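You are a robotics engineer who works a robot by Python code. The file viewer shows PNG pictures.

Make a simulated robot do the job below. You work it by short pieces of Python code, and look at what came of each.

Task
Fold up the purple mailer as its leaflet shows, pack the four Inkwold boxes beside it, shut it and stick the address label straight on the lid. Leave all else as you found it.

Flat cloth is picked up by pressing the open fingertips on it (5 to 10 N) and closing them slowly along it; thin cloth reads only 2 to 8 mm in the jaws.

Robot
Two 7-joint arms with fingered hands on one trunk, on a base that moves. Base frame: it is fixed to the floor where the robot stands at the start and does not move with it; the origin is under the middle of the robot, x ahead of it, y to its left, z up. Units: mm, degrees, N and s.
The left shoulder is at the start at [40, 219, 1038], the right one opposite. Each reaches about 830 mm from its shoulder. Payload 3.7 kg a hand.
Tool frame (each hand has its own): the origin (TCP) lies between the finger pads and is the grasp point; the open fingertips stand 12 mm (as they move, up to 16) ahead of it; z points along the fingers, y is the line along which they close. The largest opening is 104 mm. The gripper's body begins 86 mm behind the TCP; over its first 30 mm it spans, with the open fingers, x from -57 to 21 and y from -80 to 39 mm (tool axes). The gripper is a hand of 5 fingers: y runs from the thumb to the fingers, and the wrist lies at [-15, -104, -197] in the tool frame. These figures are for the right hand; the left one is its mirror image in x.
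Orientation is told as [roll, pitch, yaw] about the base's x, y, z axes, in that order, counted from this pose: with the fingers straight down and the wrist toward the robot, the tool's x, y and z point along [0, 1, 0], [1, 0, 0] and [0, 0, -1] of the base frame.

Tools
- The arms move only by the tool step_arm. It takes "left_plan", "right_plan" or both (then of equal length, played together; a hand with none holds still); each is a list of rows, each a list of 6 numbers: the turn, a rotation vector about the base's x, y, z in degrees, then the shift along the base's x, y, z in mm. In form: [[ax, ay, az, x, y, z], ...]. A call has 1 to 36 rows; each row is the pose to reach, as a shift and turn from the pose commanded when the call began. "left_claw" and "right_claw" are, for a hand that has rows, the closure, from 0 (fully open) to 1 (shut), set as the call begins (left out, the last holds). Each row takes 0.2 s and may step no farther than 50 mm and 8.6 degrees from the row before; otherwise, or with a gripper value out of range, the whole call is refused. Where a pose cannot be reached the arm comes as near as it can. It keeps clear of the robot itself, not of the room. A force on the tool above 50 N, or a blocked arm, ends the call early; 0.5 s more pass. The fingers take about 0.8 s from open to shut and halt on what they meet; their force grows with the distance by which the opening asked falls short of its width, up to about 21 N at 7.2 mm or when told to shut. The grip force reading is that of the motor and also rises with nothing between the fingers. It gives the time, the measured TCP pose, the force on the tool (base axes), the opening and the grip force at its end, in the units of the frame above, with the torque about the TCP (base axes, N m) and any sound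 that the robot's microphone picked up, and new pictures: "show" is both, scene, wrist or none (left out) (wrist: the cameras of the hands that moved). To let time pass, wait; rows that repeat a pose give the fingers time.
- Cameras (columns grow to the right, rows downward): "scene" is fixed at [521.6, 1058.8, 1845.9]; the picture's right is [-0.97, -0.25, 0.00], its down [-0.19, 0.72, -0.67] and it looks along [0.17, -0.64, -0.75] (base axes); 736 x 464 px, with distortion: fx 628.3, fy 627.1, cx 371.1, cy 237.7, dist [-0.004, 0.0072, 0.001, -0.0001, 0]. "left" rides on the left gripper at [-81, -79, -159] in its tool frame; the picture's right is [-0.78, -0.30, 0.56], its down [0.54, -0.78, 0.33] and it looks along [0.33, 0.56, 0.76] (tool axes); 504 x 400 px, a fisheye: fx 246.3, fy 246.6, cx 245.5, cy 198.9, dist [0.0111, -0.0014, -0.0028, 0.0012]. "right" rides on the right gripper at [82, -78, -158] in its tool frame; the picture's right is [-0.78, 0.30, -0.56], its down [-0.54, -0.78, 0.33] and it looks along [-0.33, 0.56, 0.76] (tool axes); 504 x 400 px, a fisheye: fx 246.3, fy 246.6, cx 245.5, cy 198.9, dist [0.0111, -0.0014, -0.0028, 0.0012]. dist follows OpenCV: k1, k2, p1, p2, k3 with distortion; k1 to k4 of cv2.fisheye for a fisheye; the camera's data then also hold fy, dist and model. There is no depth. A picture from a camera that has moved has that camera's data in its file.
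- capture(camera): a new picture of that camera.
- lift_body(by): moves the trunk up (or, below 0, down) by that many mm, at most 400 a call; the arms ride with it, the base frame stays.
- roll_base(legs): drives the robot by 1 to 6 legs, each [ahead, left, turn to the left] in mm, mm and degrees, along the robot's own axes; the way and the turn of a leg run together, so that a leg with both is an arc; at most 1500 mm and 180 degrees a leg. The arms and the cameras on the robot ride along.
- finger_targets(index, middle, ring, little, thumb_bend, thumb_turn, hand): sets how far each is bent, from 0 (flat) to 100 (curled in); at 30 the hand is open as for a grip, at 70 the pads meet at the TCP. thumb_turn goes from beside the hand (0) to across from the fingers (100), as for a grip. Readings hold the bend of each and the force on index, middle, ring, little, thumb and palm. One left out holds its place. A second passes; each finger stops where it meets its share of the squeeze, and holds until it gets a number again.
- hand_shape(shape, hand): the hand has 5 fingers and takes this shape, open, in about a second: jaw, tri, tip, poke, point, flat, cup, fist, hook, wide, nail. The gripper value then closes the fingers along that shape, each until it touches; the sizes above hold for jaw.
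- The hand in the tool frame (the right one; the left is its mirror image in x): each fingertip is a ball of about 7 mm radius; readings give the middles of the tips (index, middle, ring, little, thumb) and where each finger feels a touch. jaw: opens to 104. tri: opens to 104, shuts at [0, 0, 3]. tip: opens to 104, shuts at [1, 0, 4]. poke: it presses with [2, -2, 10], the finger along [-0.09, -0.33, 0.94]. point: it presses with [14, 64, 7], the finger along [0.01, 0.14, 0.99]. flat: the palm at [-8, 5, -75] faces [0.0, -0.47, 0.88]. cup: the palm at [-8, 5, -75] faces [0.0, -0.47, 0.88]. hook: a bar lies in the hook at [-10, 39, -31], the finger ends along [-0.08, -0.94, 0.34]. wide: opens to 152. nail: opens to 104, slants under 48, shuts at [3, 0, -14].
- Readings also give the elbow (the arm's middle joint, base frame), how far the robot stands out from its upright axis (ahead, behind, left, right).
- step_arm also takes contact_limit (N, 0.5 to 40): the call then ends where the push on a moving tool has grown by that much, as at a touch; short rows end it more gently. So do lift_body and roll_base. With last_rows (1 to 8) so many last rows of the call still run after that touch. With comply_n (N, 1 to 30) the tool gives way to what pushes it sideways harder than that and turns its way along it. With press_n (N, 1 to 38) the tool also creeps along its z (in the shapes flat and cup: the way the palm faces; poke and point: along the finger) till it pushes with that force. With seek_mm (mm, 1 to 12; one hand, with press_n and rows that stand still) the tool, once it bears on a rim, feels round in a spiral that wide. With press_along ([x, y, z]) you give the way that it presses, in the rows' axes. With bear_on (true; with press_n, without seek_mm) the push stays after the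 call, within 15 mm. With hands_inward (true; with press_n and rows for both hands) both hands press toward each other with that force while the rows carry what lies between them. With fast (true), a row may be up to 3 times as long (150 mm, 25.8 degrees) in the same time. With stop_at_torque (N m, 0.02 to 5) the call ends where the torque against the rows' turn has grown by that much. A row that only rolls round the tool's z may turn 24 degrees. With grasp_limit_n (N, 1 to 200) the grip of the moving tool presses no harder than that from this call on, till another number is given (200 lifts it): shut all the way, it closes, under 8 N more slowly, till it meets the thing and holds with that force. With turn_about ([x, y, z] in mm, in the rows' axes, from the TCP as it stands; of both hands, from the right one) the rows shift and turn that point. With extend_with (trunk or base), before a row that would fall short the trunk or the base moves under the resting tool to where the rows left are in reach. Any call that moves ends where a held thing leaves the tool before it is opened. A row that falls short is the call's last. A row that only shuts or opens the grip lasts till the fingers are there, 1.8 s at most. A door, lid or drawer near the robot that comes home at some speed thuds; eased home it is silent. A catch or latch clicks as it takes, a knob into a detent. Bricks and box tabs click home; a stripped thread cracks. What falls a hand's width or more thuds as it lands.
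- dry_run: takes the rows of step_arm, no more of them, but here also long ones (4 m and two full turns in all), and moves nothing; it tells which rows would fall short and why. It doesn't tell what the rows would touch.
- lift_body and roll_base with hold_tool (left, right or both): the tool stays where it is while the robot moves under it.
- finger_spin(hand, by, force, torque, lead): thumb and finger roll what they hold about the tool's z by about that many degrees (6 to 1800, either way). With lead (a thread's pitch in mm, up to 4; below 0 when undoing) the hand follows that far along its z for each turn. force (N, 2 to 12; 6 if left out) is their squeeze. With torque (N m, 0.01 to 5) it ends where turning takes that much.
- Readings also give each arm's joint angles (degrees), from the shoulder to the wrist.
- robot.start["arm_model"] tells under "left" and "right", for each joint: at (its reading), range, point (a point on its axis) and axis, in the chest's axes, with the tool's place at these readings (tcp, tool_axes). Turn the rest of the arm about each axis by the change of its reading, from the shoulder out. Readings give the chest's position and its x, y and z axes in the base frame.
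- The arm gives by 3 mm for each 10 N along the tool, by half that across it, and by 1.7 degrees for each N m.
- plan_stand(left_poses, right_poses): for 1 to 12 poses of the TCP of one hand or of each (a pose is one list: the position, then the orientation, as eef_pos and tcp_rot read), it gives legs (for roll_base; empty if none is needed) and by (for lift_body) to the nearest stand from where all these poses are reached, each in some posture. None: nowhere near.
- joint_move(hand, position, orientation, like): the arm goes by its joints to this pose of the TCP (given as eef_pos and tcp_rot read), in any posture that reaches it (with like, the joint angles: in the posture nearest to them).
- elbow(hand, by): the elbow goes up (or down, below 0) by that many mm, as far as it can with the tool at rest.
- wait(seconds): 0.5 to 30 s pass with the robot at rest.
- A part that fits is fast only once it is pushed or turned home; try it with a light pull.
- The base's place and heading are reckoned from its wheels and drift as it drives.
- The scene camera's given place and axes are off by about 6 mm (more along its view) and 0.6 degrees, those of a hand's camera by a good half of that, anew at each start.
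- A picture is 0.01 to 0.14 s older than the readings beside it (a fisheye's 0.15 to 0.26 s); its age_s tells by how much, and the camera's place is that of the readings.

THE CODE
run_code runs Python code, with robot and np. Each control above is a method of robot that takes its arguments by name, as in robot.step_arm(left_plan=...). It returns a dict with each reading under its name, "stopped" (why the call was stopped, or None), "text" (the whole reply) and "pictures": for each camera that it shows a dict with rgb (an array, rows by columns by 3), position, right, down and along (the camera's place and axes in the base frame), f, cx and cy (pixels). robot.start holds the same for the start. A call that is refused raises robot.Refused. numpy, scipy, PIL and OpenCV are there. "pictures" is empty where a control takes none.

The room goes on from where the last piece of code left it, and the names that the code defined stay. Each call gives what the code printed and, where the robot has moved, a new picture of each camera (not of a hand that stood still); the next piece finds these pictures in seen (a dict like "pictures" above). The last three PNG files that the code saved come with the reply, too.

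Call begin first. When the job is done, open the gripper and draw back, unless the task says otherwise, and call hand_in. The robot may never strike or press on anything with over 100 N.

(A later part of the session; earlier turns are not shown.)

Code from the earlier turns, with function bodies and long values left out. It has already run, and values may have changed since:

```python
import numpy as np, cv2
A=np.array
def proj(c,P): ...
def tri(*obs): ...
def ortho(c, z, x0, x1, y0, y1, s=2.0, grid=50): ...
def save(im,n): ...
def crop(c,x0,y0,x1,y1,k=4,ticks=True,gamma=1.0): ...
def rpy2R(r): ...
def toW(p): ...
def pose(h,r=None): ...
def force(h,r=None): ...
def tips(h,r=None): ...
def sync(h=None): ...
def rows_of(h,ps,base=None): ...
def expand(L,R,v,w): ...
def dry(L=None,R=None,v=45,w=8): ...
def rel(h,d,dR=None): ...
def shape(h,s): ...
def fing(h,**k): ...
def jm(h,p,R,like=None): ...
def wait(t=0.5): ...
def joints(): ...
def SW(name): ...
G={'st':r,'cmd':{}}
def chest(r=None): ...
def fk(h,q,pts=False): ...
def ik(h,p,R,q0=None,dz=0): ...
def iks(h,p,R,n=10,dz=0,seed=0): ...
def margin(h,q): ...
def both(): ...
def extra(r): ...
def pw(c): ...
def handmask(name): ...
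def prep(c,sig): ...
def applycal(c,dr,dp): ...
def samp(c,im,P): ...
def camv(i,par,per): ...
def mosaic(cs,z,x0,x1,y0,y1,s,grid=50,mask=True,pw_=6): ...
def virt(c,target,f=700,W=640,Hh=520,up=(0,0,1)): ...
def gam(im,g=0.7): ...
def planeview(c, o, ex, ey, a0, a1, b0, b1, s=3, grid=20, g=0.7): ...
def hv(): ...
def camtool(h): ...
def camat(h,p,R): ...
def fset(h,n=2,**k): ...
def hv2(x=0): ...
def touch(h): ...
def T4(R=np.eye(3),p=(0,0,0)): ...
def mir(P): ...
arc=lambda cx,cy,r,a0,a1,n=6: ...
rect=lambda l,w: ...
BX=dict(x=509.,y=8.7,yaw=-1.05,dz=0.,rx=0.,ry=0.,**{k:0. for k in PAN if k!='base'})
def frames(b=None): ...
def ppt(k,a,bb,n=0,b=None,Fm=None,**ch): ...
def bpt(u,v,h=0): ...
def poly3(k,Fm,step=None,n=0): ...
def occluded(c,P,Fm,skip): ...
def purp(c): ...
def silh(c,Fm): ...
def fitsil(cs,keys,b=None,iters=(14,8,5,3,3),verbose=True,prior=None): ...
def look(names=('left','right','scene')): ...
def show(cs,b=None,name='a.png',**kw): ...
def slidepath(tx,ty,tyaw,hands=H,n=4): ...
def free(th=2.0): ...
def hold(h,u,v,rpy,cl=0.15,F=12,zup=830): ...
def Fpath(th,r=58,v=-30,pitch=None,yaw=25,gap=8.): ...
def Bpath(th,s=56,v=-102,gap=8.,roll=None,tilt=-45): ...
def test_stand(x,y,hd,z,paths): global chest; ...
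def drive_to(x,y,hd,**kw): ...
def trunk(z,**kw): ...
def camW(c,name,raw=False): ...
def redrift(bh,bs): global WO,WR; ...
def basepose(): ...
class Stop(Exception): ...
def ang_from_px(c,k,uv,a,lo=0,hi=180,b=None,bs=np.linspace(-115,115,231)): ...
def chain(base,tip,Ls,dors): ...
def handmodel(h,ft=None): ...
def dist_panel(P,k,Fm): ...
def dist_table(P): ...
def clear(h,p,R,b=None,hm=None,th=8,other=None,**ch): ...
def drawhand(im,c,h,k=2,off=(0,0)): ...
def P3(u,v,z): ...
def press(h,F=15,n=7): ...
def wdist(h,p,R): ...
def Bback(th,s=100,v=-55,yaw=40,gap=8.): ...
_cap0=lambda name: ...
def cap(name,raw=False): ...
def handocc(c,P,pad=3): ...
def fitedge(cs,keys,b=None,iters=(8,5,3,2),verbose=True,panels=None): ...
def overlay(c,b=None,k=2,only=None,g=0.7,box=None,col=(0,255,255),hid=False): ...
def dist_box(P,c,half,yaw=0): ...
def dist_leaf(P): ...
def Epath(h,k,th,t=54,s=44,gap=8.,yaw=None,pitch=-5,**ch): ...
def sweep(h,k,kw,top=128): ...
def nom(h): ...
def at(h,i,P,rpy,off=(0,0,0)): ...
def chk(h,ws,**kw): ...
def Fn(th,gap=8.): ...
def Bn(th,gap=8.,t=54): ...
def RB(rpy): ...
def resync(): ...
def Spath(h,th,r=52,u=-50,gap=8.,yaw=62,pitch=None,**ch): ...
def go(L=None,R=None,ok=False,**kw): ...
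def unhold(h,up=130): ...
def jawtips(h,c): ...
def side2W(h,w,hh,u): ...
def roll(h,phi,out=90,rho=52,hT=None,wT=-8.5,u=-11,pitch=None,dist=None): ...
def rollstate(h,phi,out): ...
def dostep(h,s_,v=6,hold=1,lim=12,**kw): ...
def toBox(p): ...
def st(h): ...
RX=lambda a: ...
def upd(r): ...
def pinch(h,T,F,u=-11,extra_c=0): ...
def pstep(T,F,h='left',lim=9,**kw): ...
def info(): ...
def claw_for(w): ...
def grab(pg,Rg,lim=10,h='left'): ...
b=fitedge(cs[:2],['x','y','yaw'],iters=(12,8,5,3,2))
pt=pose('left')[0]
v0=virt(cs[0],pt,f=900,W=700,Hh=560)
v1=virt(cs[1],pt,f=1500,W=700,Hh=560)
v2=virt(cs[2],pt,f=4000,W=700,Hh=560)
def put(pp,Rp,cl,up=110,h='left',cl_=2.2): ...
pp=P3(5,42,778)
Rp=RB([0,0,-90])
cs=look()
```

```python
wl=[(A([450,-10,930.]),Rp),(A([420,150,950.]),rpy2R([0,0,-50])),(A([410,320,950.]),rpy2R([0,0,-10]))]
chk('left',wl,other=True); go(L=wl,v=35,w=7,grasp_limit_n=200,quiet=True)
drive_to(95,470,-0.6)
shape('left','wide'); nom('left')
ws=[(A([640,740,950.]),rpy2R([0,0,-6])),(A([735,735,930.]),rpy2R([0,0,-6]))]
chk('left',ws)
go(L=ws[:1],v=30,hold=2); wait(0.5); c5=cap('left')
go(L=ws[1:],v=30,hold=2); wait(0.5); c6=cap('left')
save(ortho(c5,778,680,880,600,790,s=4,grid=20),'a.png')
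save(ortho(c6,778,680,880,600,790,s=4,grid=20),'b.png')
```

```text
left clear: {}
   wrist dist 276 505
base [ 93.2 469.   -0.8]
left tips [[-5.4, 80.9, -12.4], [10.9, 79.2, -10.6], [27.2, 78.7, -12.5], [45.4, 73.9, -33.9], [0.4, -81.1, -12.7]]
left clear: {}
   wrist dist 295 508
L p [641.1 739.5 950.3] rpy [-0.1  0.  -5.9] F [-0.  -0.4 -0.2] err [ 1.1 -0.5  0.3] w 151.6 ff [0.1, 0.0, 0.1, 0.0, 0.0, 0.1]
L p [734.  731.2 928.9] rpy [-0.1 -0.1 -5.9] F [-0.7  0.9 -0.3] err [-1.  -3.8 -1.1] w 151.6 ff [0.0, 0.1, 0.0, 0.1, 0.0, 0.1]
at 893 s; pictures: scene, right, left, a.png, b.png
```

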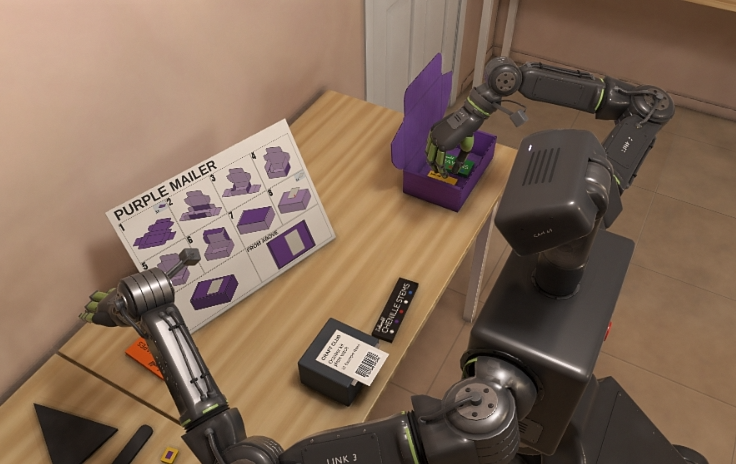

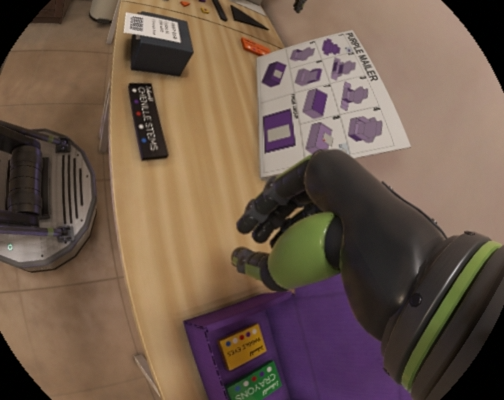

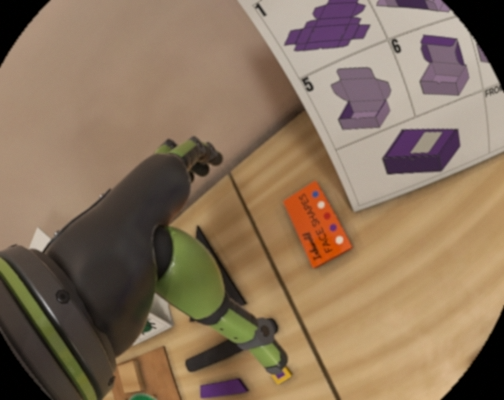

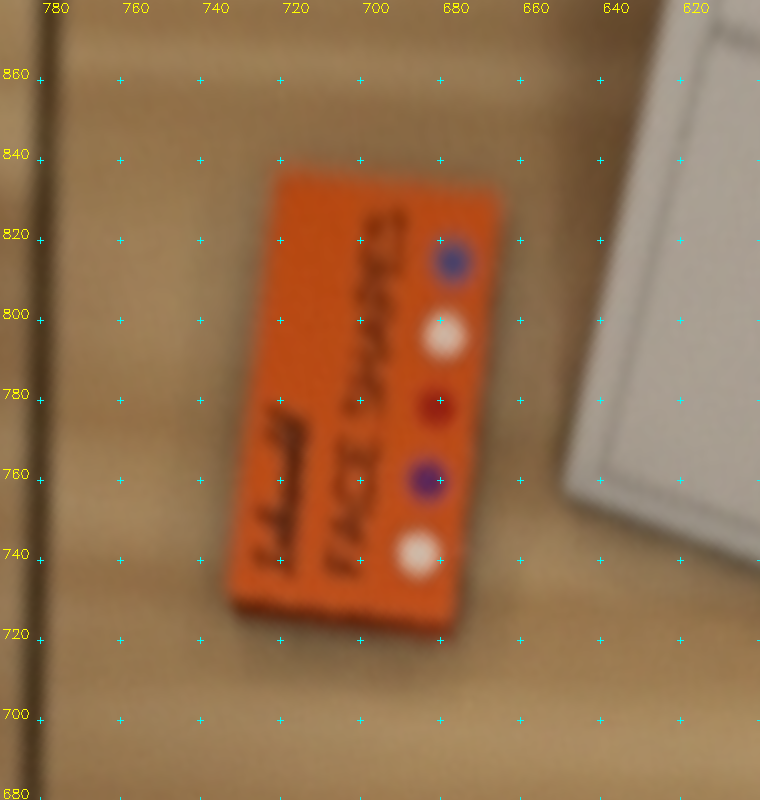

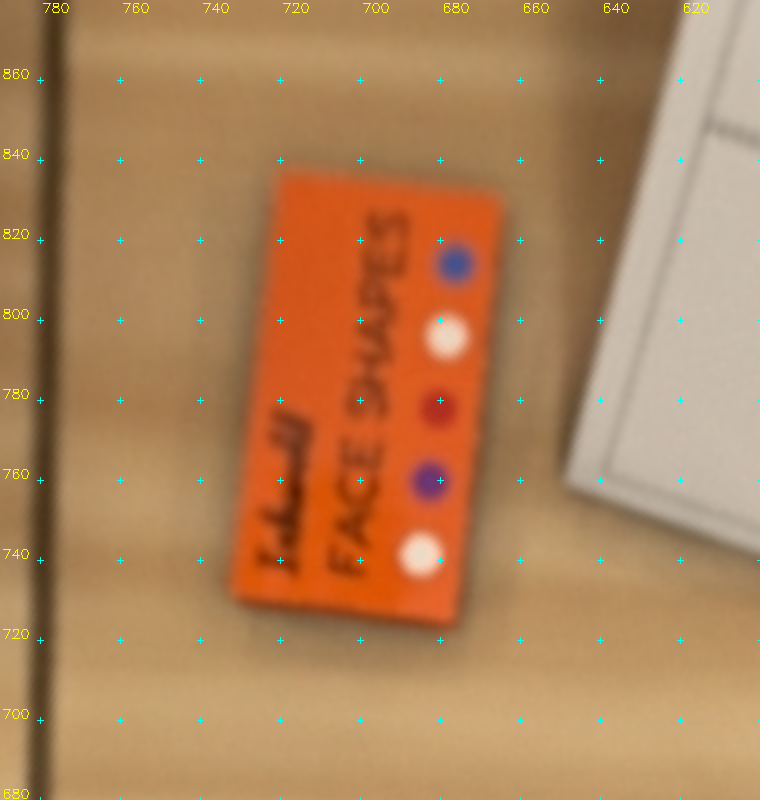

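```python
Rg=rpy2R([0,0,-6.2]); pg=A([780.5,697.0,773.0])
ws=[(pg+[0,0,110],Rg),(pg+[0,0,35],Rg)]
chk('left',ws+[(pg,Rg)])
go(L=ws,v=22,lc=0.16,hold=2); nom('left'); print([t.round(1).tolist() for t in tips('left')])
wait(0.5); c=cap('left'); save(ortho(c,777.5,680,880,600,790,s=4,grid=20),'a.png')
```

```text
left clear: {}
   wrist dist 515 550
L p [779.4 696.3 809.3] rpy [-0.1  0.  -5.9] F [ 0.1 -0.2  0.9] err [-1.1 -0.7  1.3] w 129.2 ff [0.0, 0.0, 0.0, 0.0, 0.1, 0.0]
left tips [[-6.0, 70.4, -4.4], [11.2, 71.2, -3.7], [27.6, 72.2, -7.1], [43.2, 68.3, -27.0], [-0.2, -71.4, -5.5]]
[[848.8, 683.1, 813.7], [851.4, 700.1, 813.0], [854.1, 716.3, 816.4], [851.8, 732.3, 836.2], [708.4, 703.5, 814.8]]
at 896 s; pictures: scene, left, a.png
```

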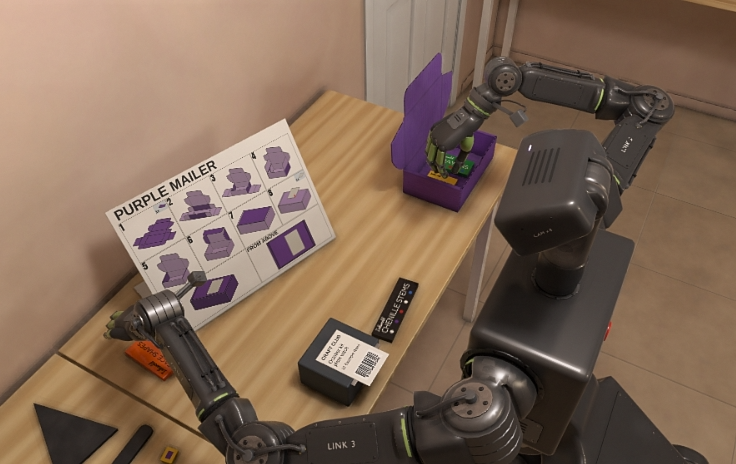

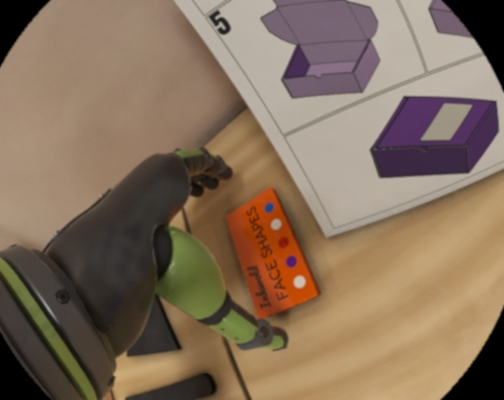

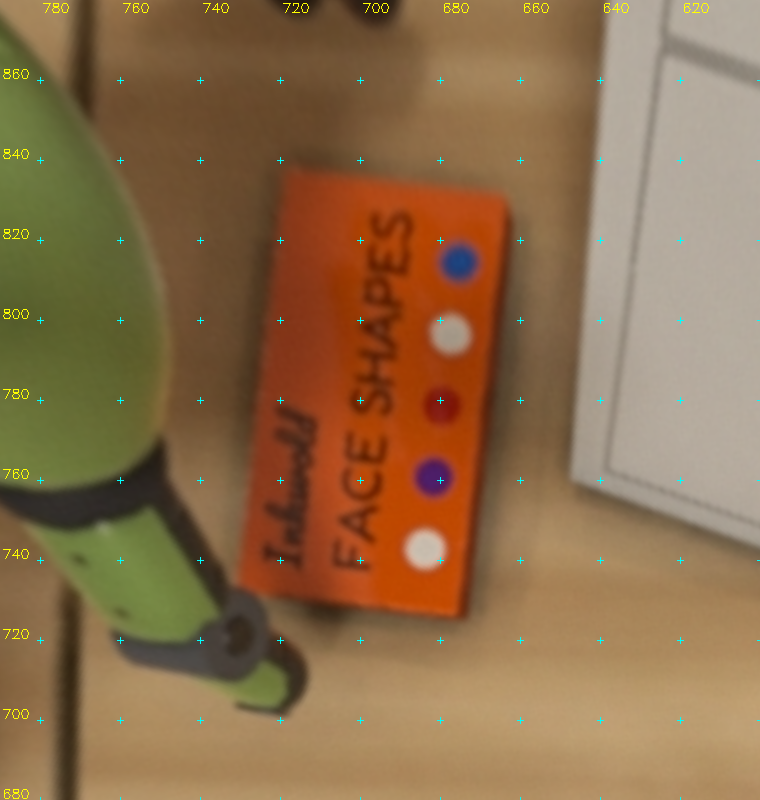

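```python
pg=A([781.5,696.5,772.3])
grab(pg,Rg,lim=10); nom('left')
go(L=[rel('left',[0,0,22])],v=6,hold=1); touch('left'); wait(0.5); print(G['st']['left_mean force'])
```

```text
L p [780.8 694.4 772.9] rpy [-0.1  0.  -5.9] F [-0.9  0.7 -0.9] err [-0.7 -2.1  0.6] w 129.2 ff [0.0, 0.0, 0.0, 0.0, 0.1, 0.0]
left no touch
L p [782.1 694.2 778.5] rpy [-0.1  0.4 -6.1] F [1.  0.4 8.2] err [ 0.6 -2.3  6.2] w 84.5 ff [3.0, 1.7, 0.0, 0.0, 8.9, 0.1]
  left index tool [-5.6, 41.0, 5.5] W [822.2 684.3 772.7]
  left middle tool [11.4, 39.7, 3.5] W [822.7 701.3 774.7]
  left thumb tool [-0.4, -60.5, 7.0] W [721.8 700.3 771.9]
left tips [[-6.9, 46.2, 4.7], [11.4, 45.6, 4.1], [27.6, 45.4, -0.8], [43.0, 58.6, -21.2], [-0.6, -58.7, 1.8]]
  >> stopped in row 5 (left hand): the held thing left the tool; the commanded pose is now the measured one
L p [781.3 694.8 787.9] rpy [ 0.   0.3 -5.9] F [ 0.6 -0.6  0. ] err [0. 0. 0.] w 59.6 ff [0.0, 0.1, 0.1, 0.0, 0.0, 0.1]
Traceback (most recent call last):
  File "code144", line 3, in <module>
    go(L=[rel('left',[0,0,22])],v=6,hold=1); touch('left'); wait(0.5); print(G['st']['left_mean force'])
    ~~^^^^^^^^^^^^^^^^^^^^^^^^^^^^^^^^^^^^^
  File "code81", line 5, in go
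    if r['stopped'] and 'held thing left' in r['stopped'] and not ok: raise Stop(r['stopped'])
                                                                      ^^^^^^^^^^^^^^^^^^^^^^^^
Stop: stopped in row 5 (left hand): the held thing left the tool; the commanded pose is now the measured one
at 902 s; pictures: scene, left
```

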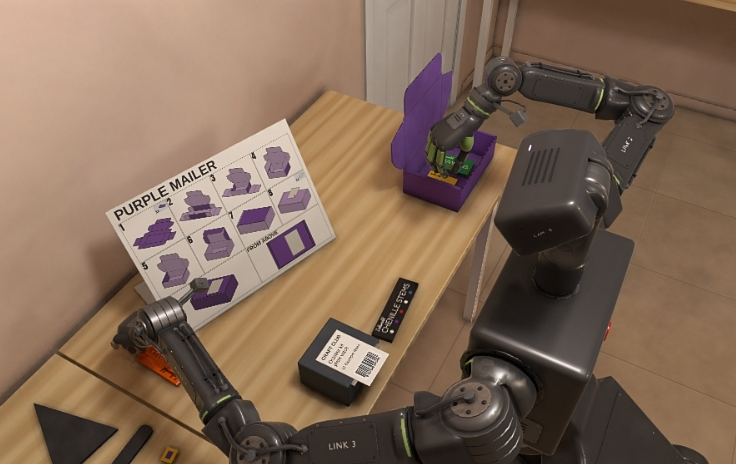

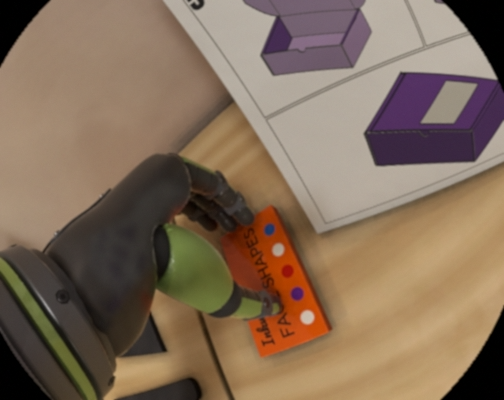

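```python
free(); go(L=[rel('left',[0,0,45])],v=12,quiet=True,ok=True,grasp_limit_n=200)
shape('left','jaw')
go(L=[rel('left',[0,0,0])],lc=0.42,hold=4,quiet=True); wait(0.5); c7=cap('left')
# height from the earlier views
def peak(c,z,col,box):
    x0,x1,y0,y1=box; xs=np.arange(x0,x1,0.25); ys=np.arange(y0,y1,0.25); X,Y=np.meshgrid(xs,ys,indexing='ij')
    uv=proj(c,np.stack([X.ravel(),Y.ravel(),np.full(X.size,z)],1)).astype(np.float32)
    im=cv2.remap(c['rgb'],uv[:,0].reshape(X.shape),uv[:,1].reshape(X.shape),cv2.INTER_LINEAR).astype(float)
    w=im[...,2]-im[...,2].min(); w=np.where(w>0.6*w.max(),w,0); return A([(X*w).sum()/w.sum(),(Y*w).sum()/w.sum(),z])
obs=[(cc,proj(cc,peak(cc,777.5,0,(733,750,676,694))[None])[0]) for cc in (c5,c6,c)]
print(tri(*obs))
save(ortho(c7,773,670,870,600,790,s=4,grid=20),'a.png')
```

```text
(array([743.3, 685.1, 774.3]), [0.6, 0.7, 0.4])
at 908 s; pictures: scene, left, a.png
```

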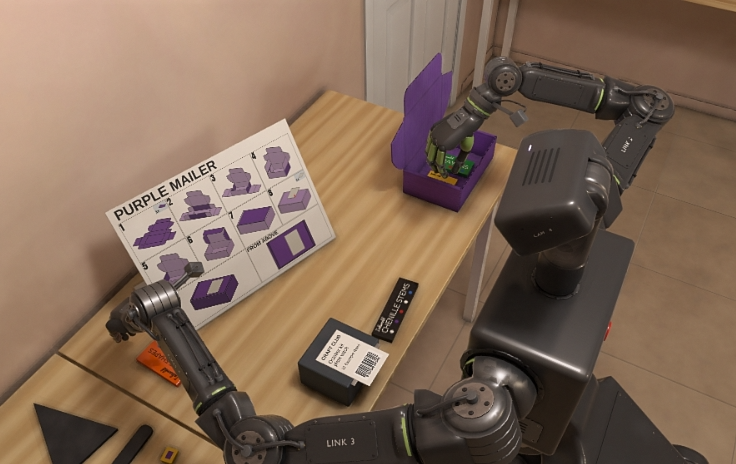

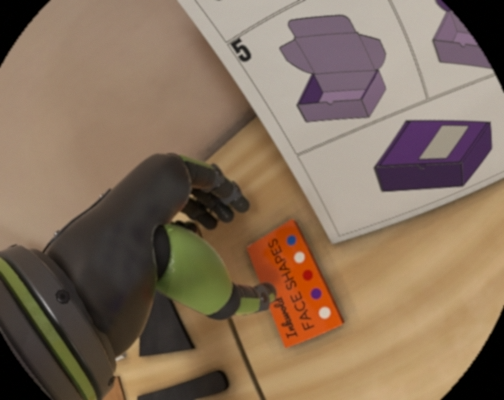

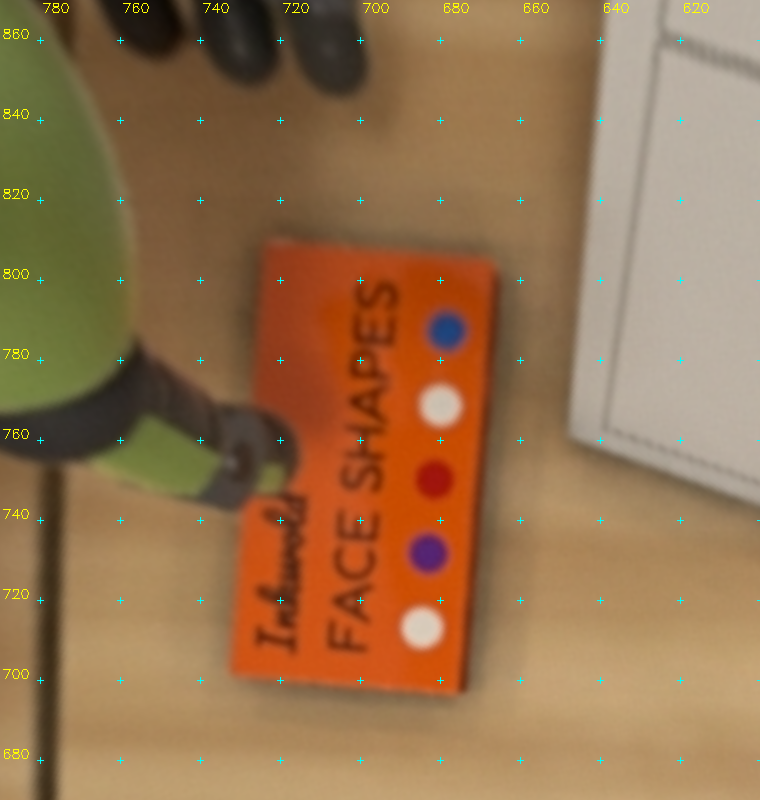

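```python
Rg=rpy2R([0,0,-4.7]); pg=A([753,697,785.0])
go(L=[(pg+[0,0,12],Rg)],v=15,quiet=True,hold=1)
go(L=[(pg+[0,0,-4],Rg)],v=4,contact_limit=2); touch('left')
p=pose('left')[0]
go(L=[(p,Rg)],hold=3,press_n=4,press_along=[0,0,-1]); touch('left')
p=pose('left')[0]
go(L=[(p+[-80,3,0],Rg)],v=6,press_n=4,press_along=[0,0,-1]); touch('left')
unhold('left',70); wait(0.5); c7=cap('left')
save(ortho(c7,773.5,600,800,600,790,s=4,grid=20),'a.png')
```

```text
>> stopped in row 4 (left hand): the force on the tool changed by as much as was asked; the commanded pose now lies on the row's line, as far along as the tool got
L p [752.1 696.  784. ] rpy [-0.2  0.  -4.8] F [-0.6 -0.   1.1] err [0. 0. 0.] w 59.5 ff [0.2, 0.2, 0.0, 0.1, 0.0, 0.1]
left no touch
L p [752.1 696.4 783.9] rpy [ 0.  -0.3 -4.6] F [0.5 0.4 4.5] err [0. 0. 0.] w 59.5 ff [0.0, 3.0, 0.0, 0.0, 1.3, 0.1]
  left middle tool [7.3, 36.7, 12.1] W [789.4 700.7 772. ]
  left thumb tool [-4.6, -42.6, 11.7] W [709.4 695.2 772. ]
L p [672.8 700.1 783.8] rpy [ 0.  -0.3 -4.6] F [ 1.1 -0.6  4.7] err [0. 0. 0.] w 60.9 ff [2.2, 3.1, 0.0, 0.1, 0.0, 0.1]
  left index tool [-9.7, 41.4, 12.0] W [713.3 687.1 772. ]
  left middle tool [7.6, 36.2, 12.0] W [709.5 704.8 772. ]
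at 918 s; pictures: scene, left, a.png
```

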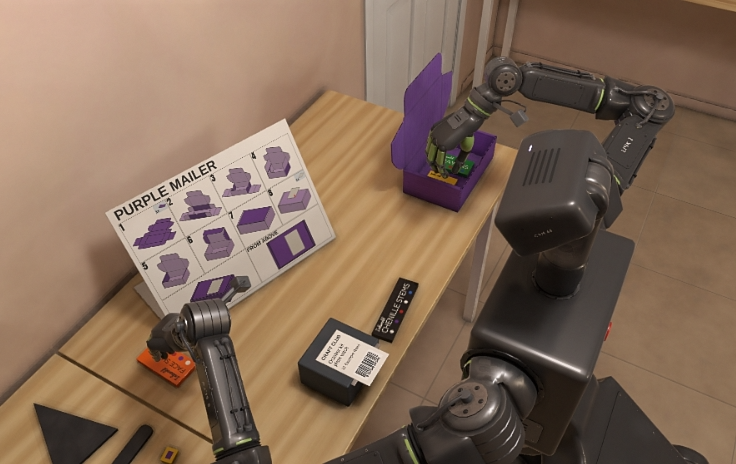

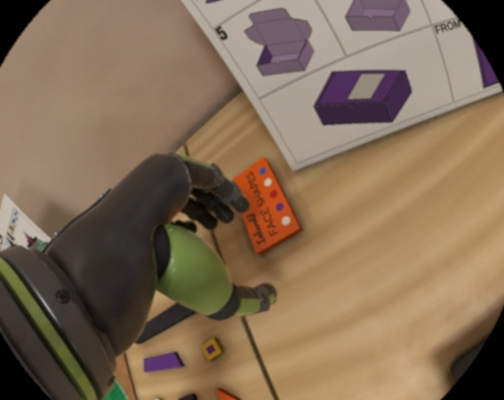

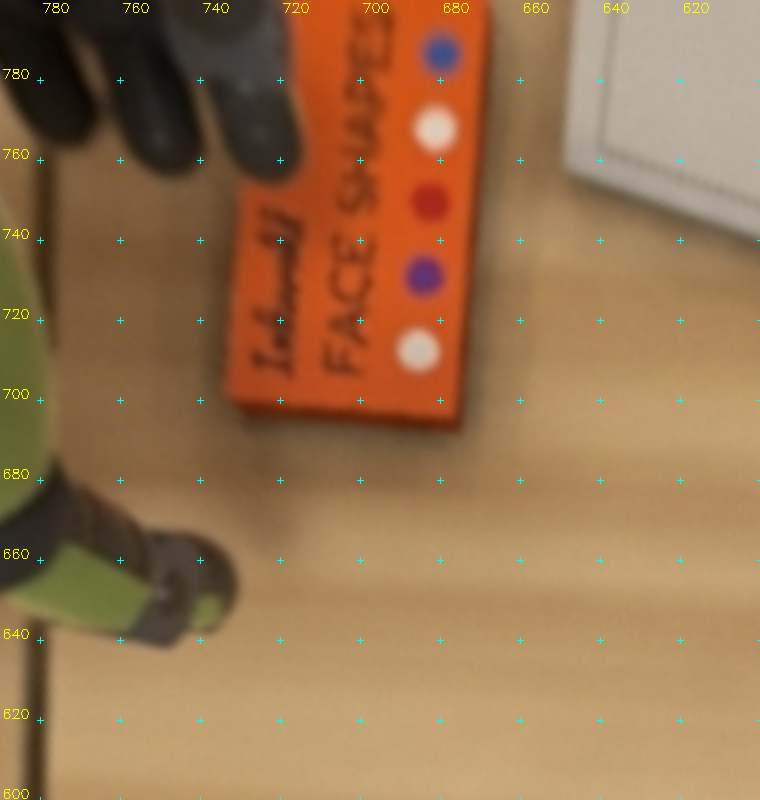

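```python
fset('left',thumb_bend=8); nom('left')
Rg=rpy2R([0,0,-4.7])
w1=at('left',1,A([820,699,770.6]),Rg)
ws=[(w1[0]+[0,0,60],Rg),(w1[0]+[0,0,18],Rg)]
chk('left',ws+[w1])
go(L=ws,v=18,hold=1,quiet=True); print([t.round(1).tolist() for t in tips('left')])
go(L=[w1],v=5,contact_limit=3); print([t.round(1).tolist() for t in tips('left')]); touch('left')
go(L=[rel('left',[-95,7,0])],v=7,contact_limit=5); touch('left')
go(L=[rel('left',[6,0,0])],v=6,quiet=True,ok=True)
unhold('left',75); 
go(L=[rel('left',[0,0,0])],lc=0.2,hold=4,quiet=True); wait(0.5); c7=cap('left')
save(ortho(c7,772.5,580,780,600,790,s=4,grid=20),'a.png')
```

```text
left tips [[-6.2, 37.5, 4.4], [11.3, 37.3, 3.5], [27.1, 38.0, -0.2], [41.9, 38.1, -11.0], [4.2, -75.6, -6.3]]
left clear: {'table~index3': 2.0, 'table~middle3': 3.0}
   wrist dist 455 550
[[817.9, 679.3, 788.2], [819.1, 696.7, 789.1], [821.1, 712.4, 792.8], [821.1, 727.5, 804.6], [706.0, 698.7, 798.9]]
L p [781.1 689.6 772.8] rpy [ 0.1  0.  -4.6] F [ 0.6 -0.6  0.3] err [-0.8 -1.2 -1.3] w 98.3 ff [0.1, 0.0, 0.0, 0.0, 0.0, 0.0]
[[818.0, 680.4, 768.4], [819.2, 697.9, 769.3], [821.1, 713.6, 773.0], [821.2, 728.7, 784.8], [706.1, 699.9, 779.1]]
left no touch
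L p [687.6 697.6 775.8] rpy [ 0.1 -0.2 -4.6] F [ 0.2  0.3 -0.2] err [ 0.7 -0.2  1.7] w 98.3 ff [0.0, 0.1, 0.0, 0.0, 0.1, 0.0]
left no touch
at 932 s; pictures: scene, left, a.png
```

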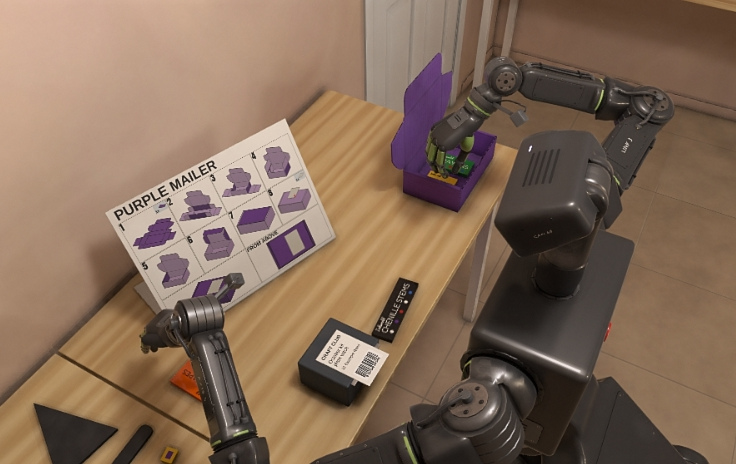

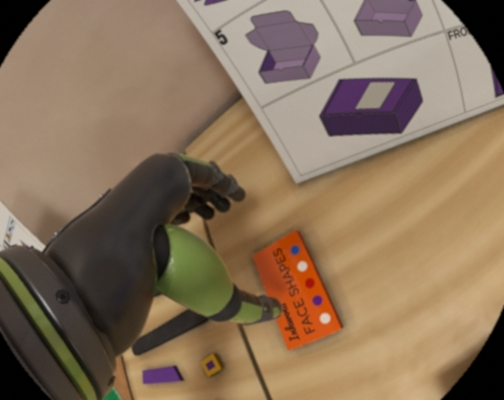

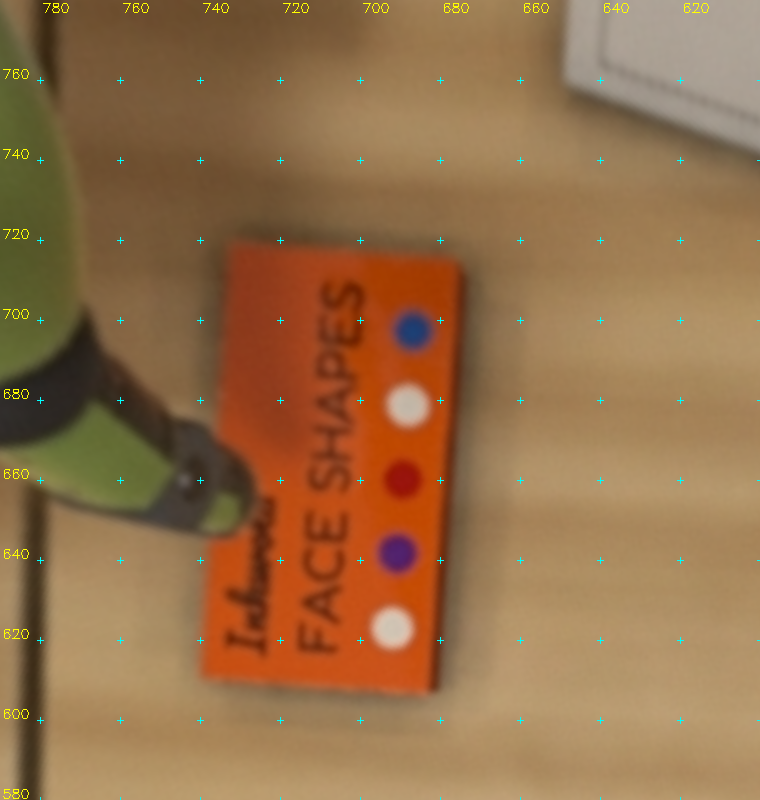

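```python
Rg=rpy2R([0,0,-94]); pg=A([663.2,707.4,773.3])
ws=[(A([640,715,880.]),rpy2R([0,0,-45])),(pg+[-5,0,100],Rg),(pg+[0,0,30],Rg)]
chk('left',ws+[(pg,Rg)]); print(dry(L=ws+[(pg,Rg)])['text'][:200])
go(L=ws,v=22,w=6,lc=claw_for(57.7+22),hold=2); print(G['st']['left_joint angles'],toW(G['st']['left_elbow'])); print([t.round(1).tolist() for t in tips('left')])
wait(0.5); c7=cap('left')
save(ortho(c7,772.5,580,780,600,790,s=4,grid=20),'a.png')
```

```text
left clear: {'table~thumb3': 2.0, 'table~middle3': 2.0, 'table~index3': 2.0}
   wrist dist 448 570
every row is in reach
left fingertips at the last pose, as now bent (base frame): [[983.0, 500.0, 770.0], [999.0, 496.0, 770.0], [1014.0, 490.0, 774.0], [1030.0, 486.0, 789.0], [1017.0, 592.0, 770.0]]
every row is in reach
left fingertips at the last pose, as now bent (base frame): [[983.0, 500.0, 770.0], [999.0, 496.0, 770.0], [1014.0, 490.0, 774.0], [1030.0, 486.0, 789.0], [1017.0, 592.0, 770.0]]
L p [664.4 709.9 803.7] rpy [ -0.2  -0.2 -94. ] F [ 0.  -0.9  1. ] err [1.2 2.5 0.4] w 80.4 ff [0.1, 0.0, 0.0, 0.0, 0.0, 0.0]
[66.9, 32.5, -45.9, 51.3, 92.4, -95.3, -80.1] [397.4 843.4 963.6]
[[654.3, 662.5, 800.1], [672.4, 661.7, 800.0], [688.8, 660.9, 803.9], [703.1, 661.1, 817.6], [667.3, 757.7, 800.7]]
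at 937 s; pictures: scene, left, a.png
```

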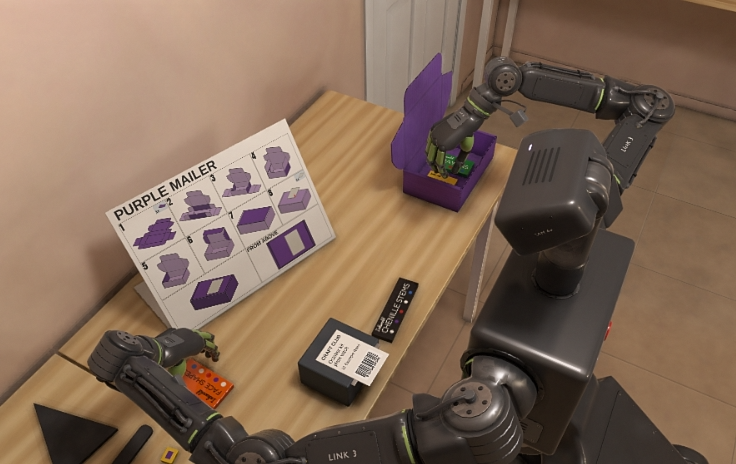

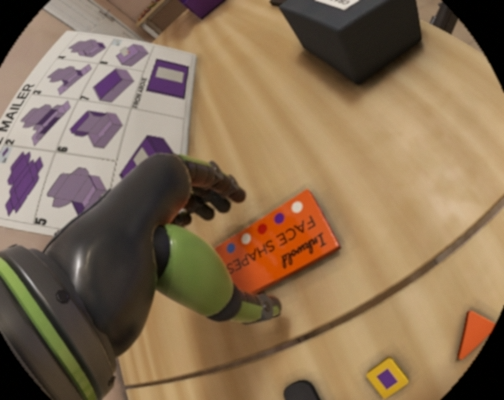

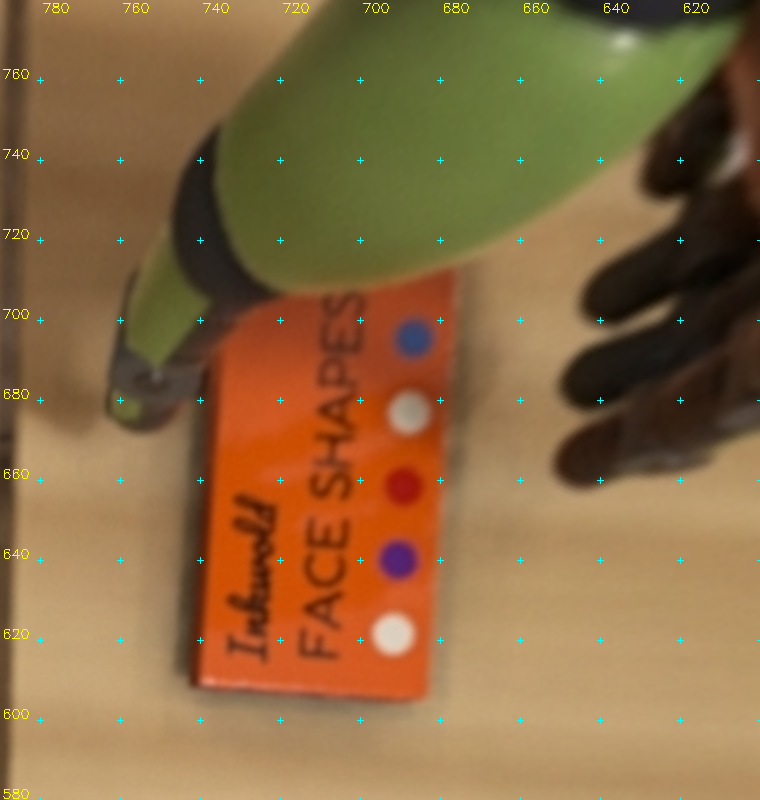

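```python
pg=A([661.0,706.5,772.4])
grab(pg,Rg,lim=9)
go(L=[rel('left',[0,0,22])],v=6,hold=1); touch('left'); wait(0.5); print(G['st']['left_mean force'])
```

```text
L p [661.7 708.9 773.5] rpy [ -0.2  -0.2 -94. ] F [-0.2 -0.   0. ] err [0.7 2.4 1.1] w 80.4 ff [0.0, 0.0, 0.1, 0.0, 0.0, 0.0]
left no touch
L p [661.6 708.8 773.5] rpy [ -0.2  -0.2 -94.1] F [-0.5 -0.2 -0.3] err [0.6 2.3 1.1] w 52.9 ff [4.5, 2.6, 0.9, 0.1, 7.7, 0.0]
  left index tool [-6.1, 29.7, 3.9] W [653.4 679.6 769.7]
  left middle tool [10.6, 28.4, 4.0] W [670.1 679.7 769.6]
  left ring tool [28.4, 27.5, 1.8] W [688.  679.3 771.7]
  left thumb tool [-0.5, -28.8, 2.7] W [663.2 737.5 770.7]
L p [662.3 709.5 795.1] rpy [ -0.2  -0.2 -94.1] F [-0.8 -0.2 -0.2] err [1.3 3.  0.7] w 53.0 ff [4.3, 2.5, 1.3, 0.0, 8.0, 0.0]
  left index tool [-5.5, 27.9, 3.9] W [654.8 682.1 791.3]
  left middle tool [10.8, 28.0, 4.0] W [671.  680.8 791.2]
  left ring tool [28.5, 28.6, 1.0] W [688.6 679.  794.1]
  left thumb tool [-0.1, -29.1, 2.0] W [664.3 738.6 793. ]
[-0.01, 0.37, -0.25]
at 943 s; pictures: scene, left
```

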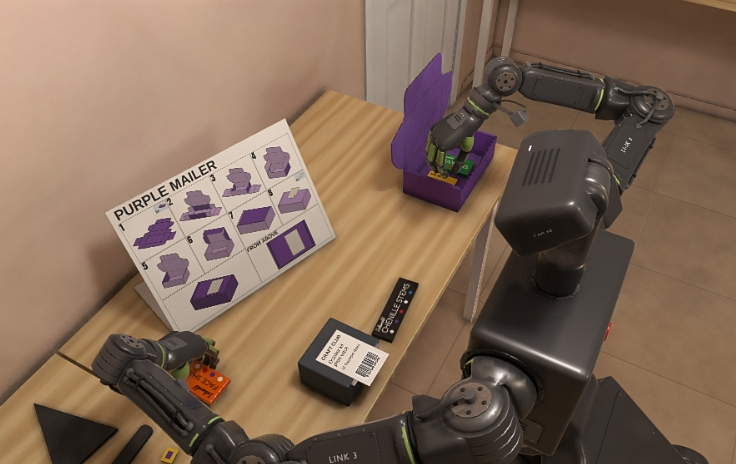

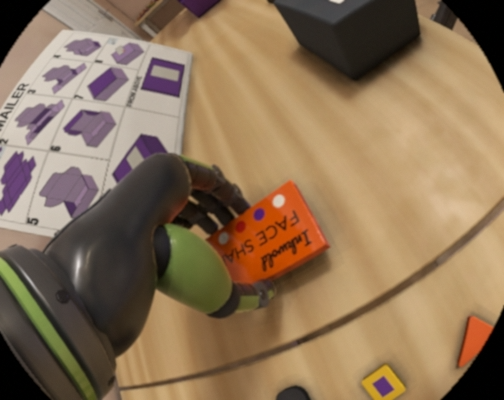

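```python
ws=[(A([650,715,860.]),Rg),(A([560,700,910.]),rpy2R([0,0,-50])),(A([500,690,915.]),rpy2R([0,0,-10]))]
chk('left',ws); go(L=ws,v=20,w=5); touch('left')
drive_to(9,-70,-0.8); touch('left')
wr=[(A([340,-370,960.]),rpy2R([0,0,50]))]; chk('right',wr); go(R=wr,v=30,quiet=True)
cs=look(); b=fitedge(cs[:2],['x','y','yaw'],iters=(14,10,8,5,3,2)); bs=fitedge(cs[2:],['x','y','yaw']); show(cs,b)
```

```text
left clear: {}
   wrist dist 271 560
L p [500.7 692.3 915.9] rpy [  0.   -0.4 -10.3] F [0.3 0.1 0. ] err [0.7 2.3 0.9] w 53.1 ff [4.8, 2.1, 1.2, 0.1, 7.9, 0.1]
  left index tool [-6.9, 27.6, 3.6] W [526.7 680.6 912.5]
  left middle tool [10.3, 27.3, 4.3] W [529.5 697.6 911.8]
  left ring tool [26.8, 27.9, 0.3] W [533.  713.7 915.8]
  left thumb tool [0.1, -28.8, 3.0] W [472.4 697.6 912.7]
base [  7.2 -69.3  -1.3]
  left index tool [-6.3, 28.4, 4.3] W [439.8 139.8 910.3]
  left middle tool [11.2, 27.9, 4.0] W [442.6 157.1 910.6]
  left ring tool [27.4, 26.6, 1.6] W [444.3 173.2 913. ]
  left thumb tool [-1.3, -29.4, 3.3] W [384.  155.6 911. ]
right clear: {}
   wrist dist 316 319
efit x=471.5(0.2) y=-74.7(0.1) yaw=-1.5(0.1) med 0.47 n 883
efit x=473.3(0.3) y=-72.2(0.5) yaw=-1.4(0.1) med 0.03 n 341
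at 952 s; pictures: scene, right, left, a.png, b.png, c.png
```

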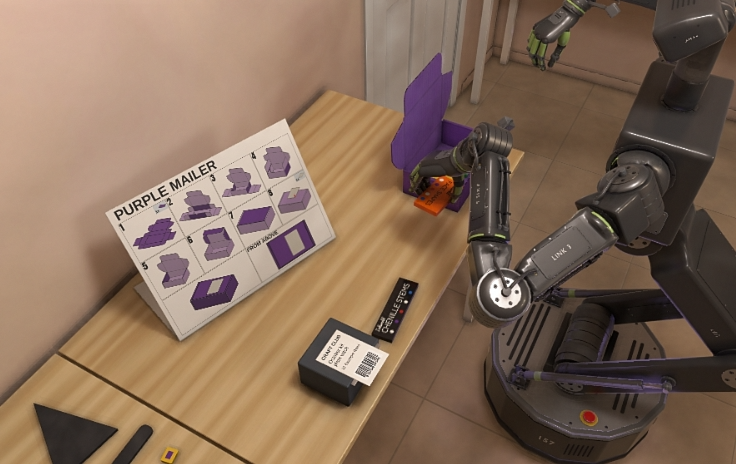

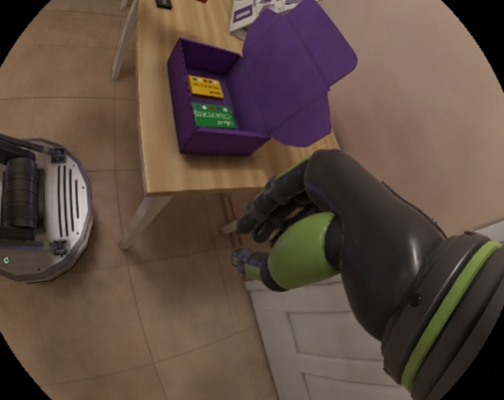

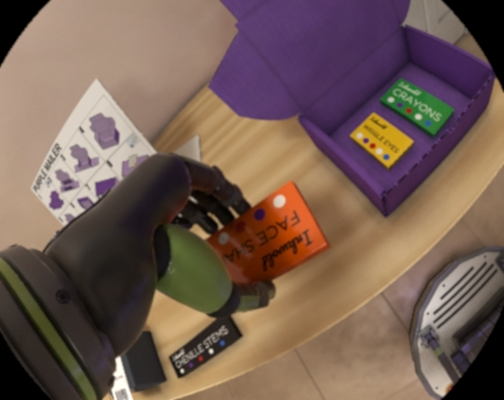

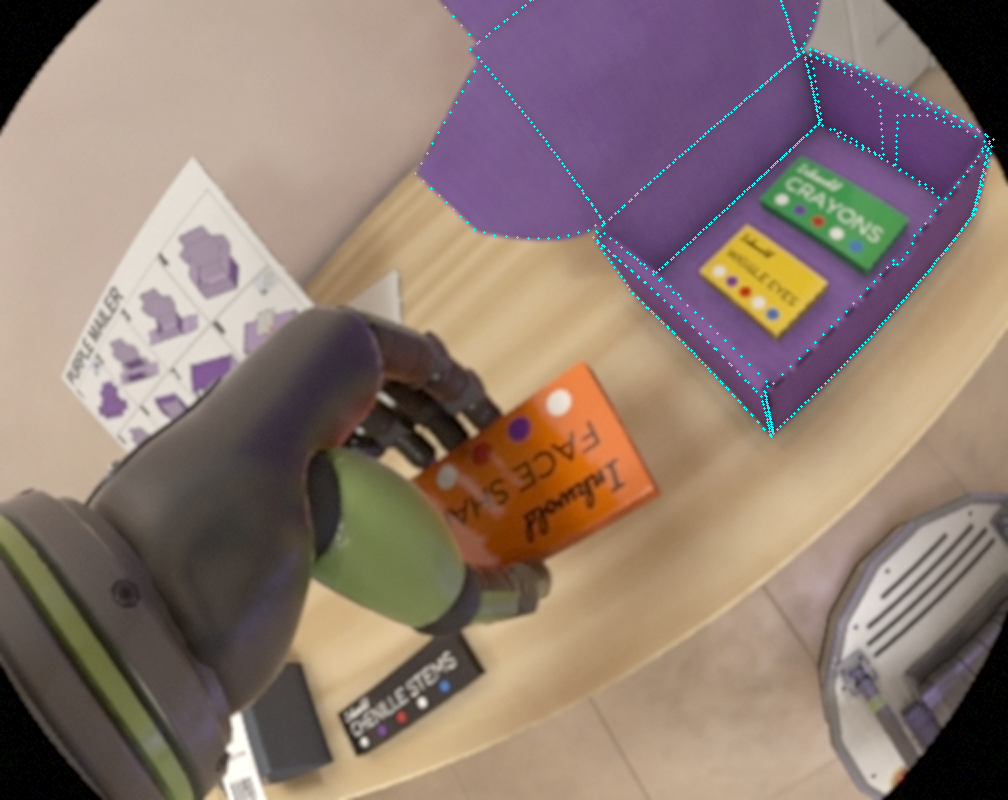

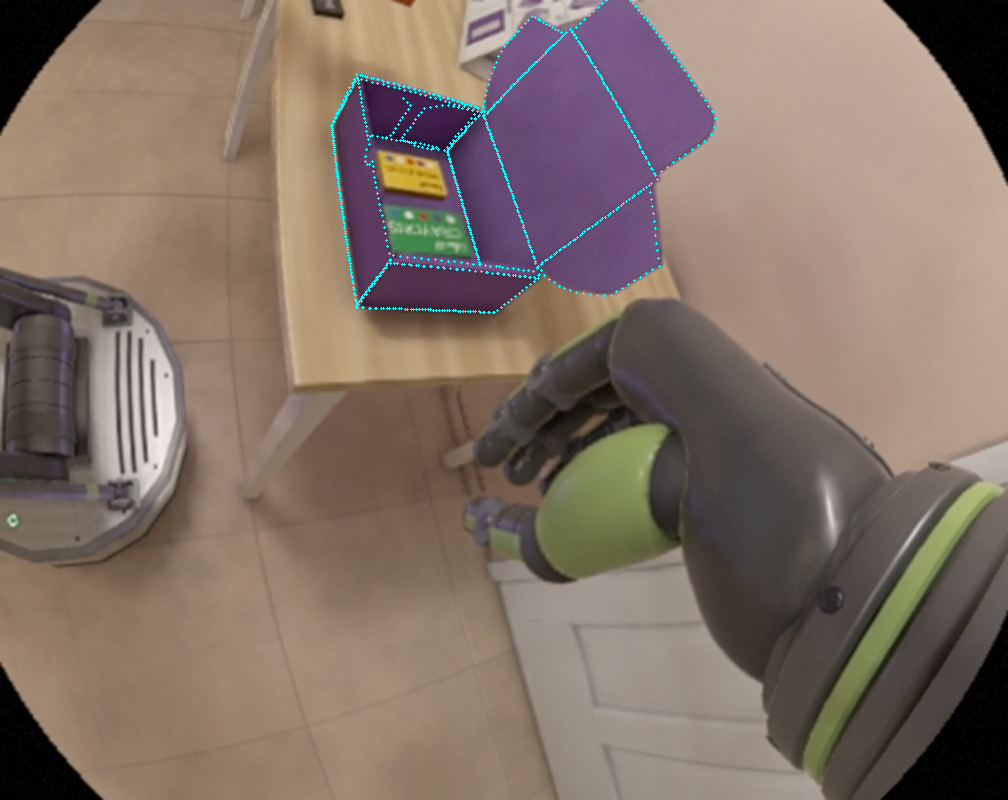

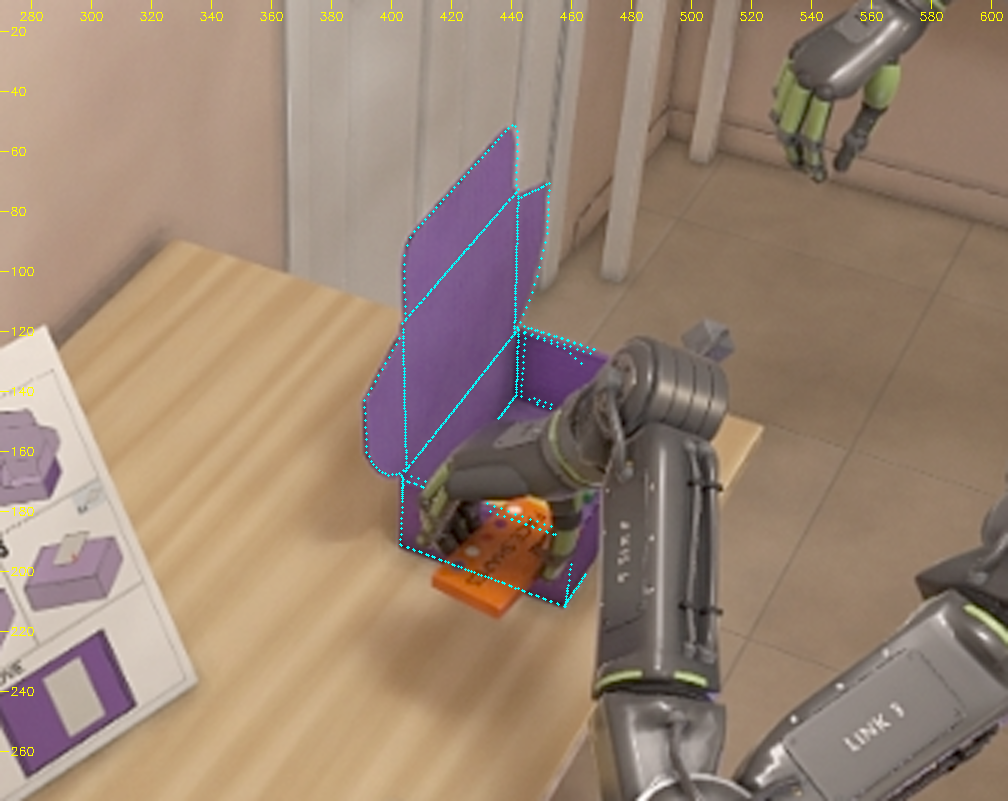

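```python
BX.update({k:b[k] for k in ['x','y','yaw']})
Rp=RB([0,0,0]); 
for u in (-2,2,6):
    pp=P3(u,2,789); print(u,clear('left',pp,Rp,hm=handmodel('left',jawtips('left',claw_for(68))),th=22), clear('left',pp+[0,0,60],Rp,hm=handmodel('left',jawtips('left',claw_for(68))),th=22))
pp=P3(1,2,789)
ws=[(A([440,40,905.]),Rp),(pp+[-12,0,110],Rp),(pp+[0,0,80],Rp)]
chk('left',ws+[(pp+[0,0,5],Rp)],other=True)
go(L=ws,v=25,w=6,hold=1); print(G['st']['left_joint angles'])
put(pp,Rp,claw_for(57.7+8),up=105)
cs=look(); save(ortho(cs[0],788,370,570,-210,60,s=3,grid=20),'a.png')
```

```text
-2 base~middle3:15 base~index3:16 base~thumb3:16 F~thumb1:14 F~thumb3:17 F~thumb2:17 B~middle1:15 B~middle2:15 B~middle3:19 lid~middle1:16 lid~middle2:16 lid~ring1:20 table~middle3:17 table~index3:18 table~thumb3:19 lid~middle1:18 lid~middle2:18
2 base~middle3:15 base~index3:16 base~thumb3:16 F~thumb1:18 F~thumb3:21 F~thumb2:21 B~middle1:11 B~middle2:11 B~middle3:15 lid~middle1:12 lid~middle2:12 lid~ring1:16 table~middle3:17 table~index3:18 table~thumb3:19 lid~middle1:15 lid~middle2:15 lid~middle3:18
6 base~middle3:15 base~index3:16 base~thumb3:16 F~thumb1:22 B~middle1:7 B~middle2:7 B~middle3:11 lid~middle1:8 lid~middle2:8 lid~ring1:12 table~middle3:17 table~index3:18 table~thumb3:19 lid~middle1:11 lid~middle2:11 lid~middle3:14
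left clear: {}
   wrist dist 274 385
L p [472.4 -74.7 868.8] rpy [-0.2  0.  -1.5] F [0.1 0.2 0.1] err [-0.1 -2.  -0.2] w 53.0 ff [4.3, 2.5, 1.2, 0.0, 8.1, 0.1]
[78.5, 20.0, -75.9, 111.2, 45.7, -99.7, 81.3]
F [0.7 0.3 0.9]
  >> stopped in row 4 (left hand): the force on the tool changed by as much as was asked; the commanded pose now lies on the row's line, as far along as the tool got
L p [473.3 -74.3 787.6] rpy [-0.2 -0.1 -1.5] F [-0.1  0.7 -0.8] err [0. 0. 0.] w 52.7 ff [4.5, 2.7, 1.1, 0.0, 8.5, 0.0]
  left index tool [-6.0, 30.1, 4.0] W [503.2 -81.1 783.7]
  left middle tool [10.8, 27.9, 4.4] W [501.5 -64.3 783.2]
  left ring tool [27.6, 27.8, 1.3] W [501.8 -47.5 786.3]
  left thumb tool [0.0, -28.7, 2.7] W [444.6 -73.6 784.8]
L p [473.5 -74.3 787.4] rpy [-0.2 -0.1 -1.5] F [ 0.1 -0.6  0. ] err [ 0.2  0.  -0.2] w 66.7 ff [0.0, 0.1, 0.0, 0.1, 0.1, 0.0]
left no touch
F [-0.7 -0.3 -0.3]
L p [472.6 -75.6 894.2] rpy [ 0.3  0.4 -1.4] F [ 0.6 -0.2  0.3] err [-0.8 -1.3  1.8] w 66.7 ff [0.0, 0.0, 0.0, 0.1, 0.0, 0.0]
at 963 s; pictures: scene, left, a.png
```

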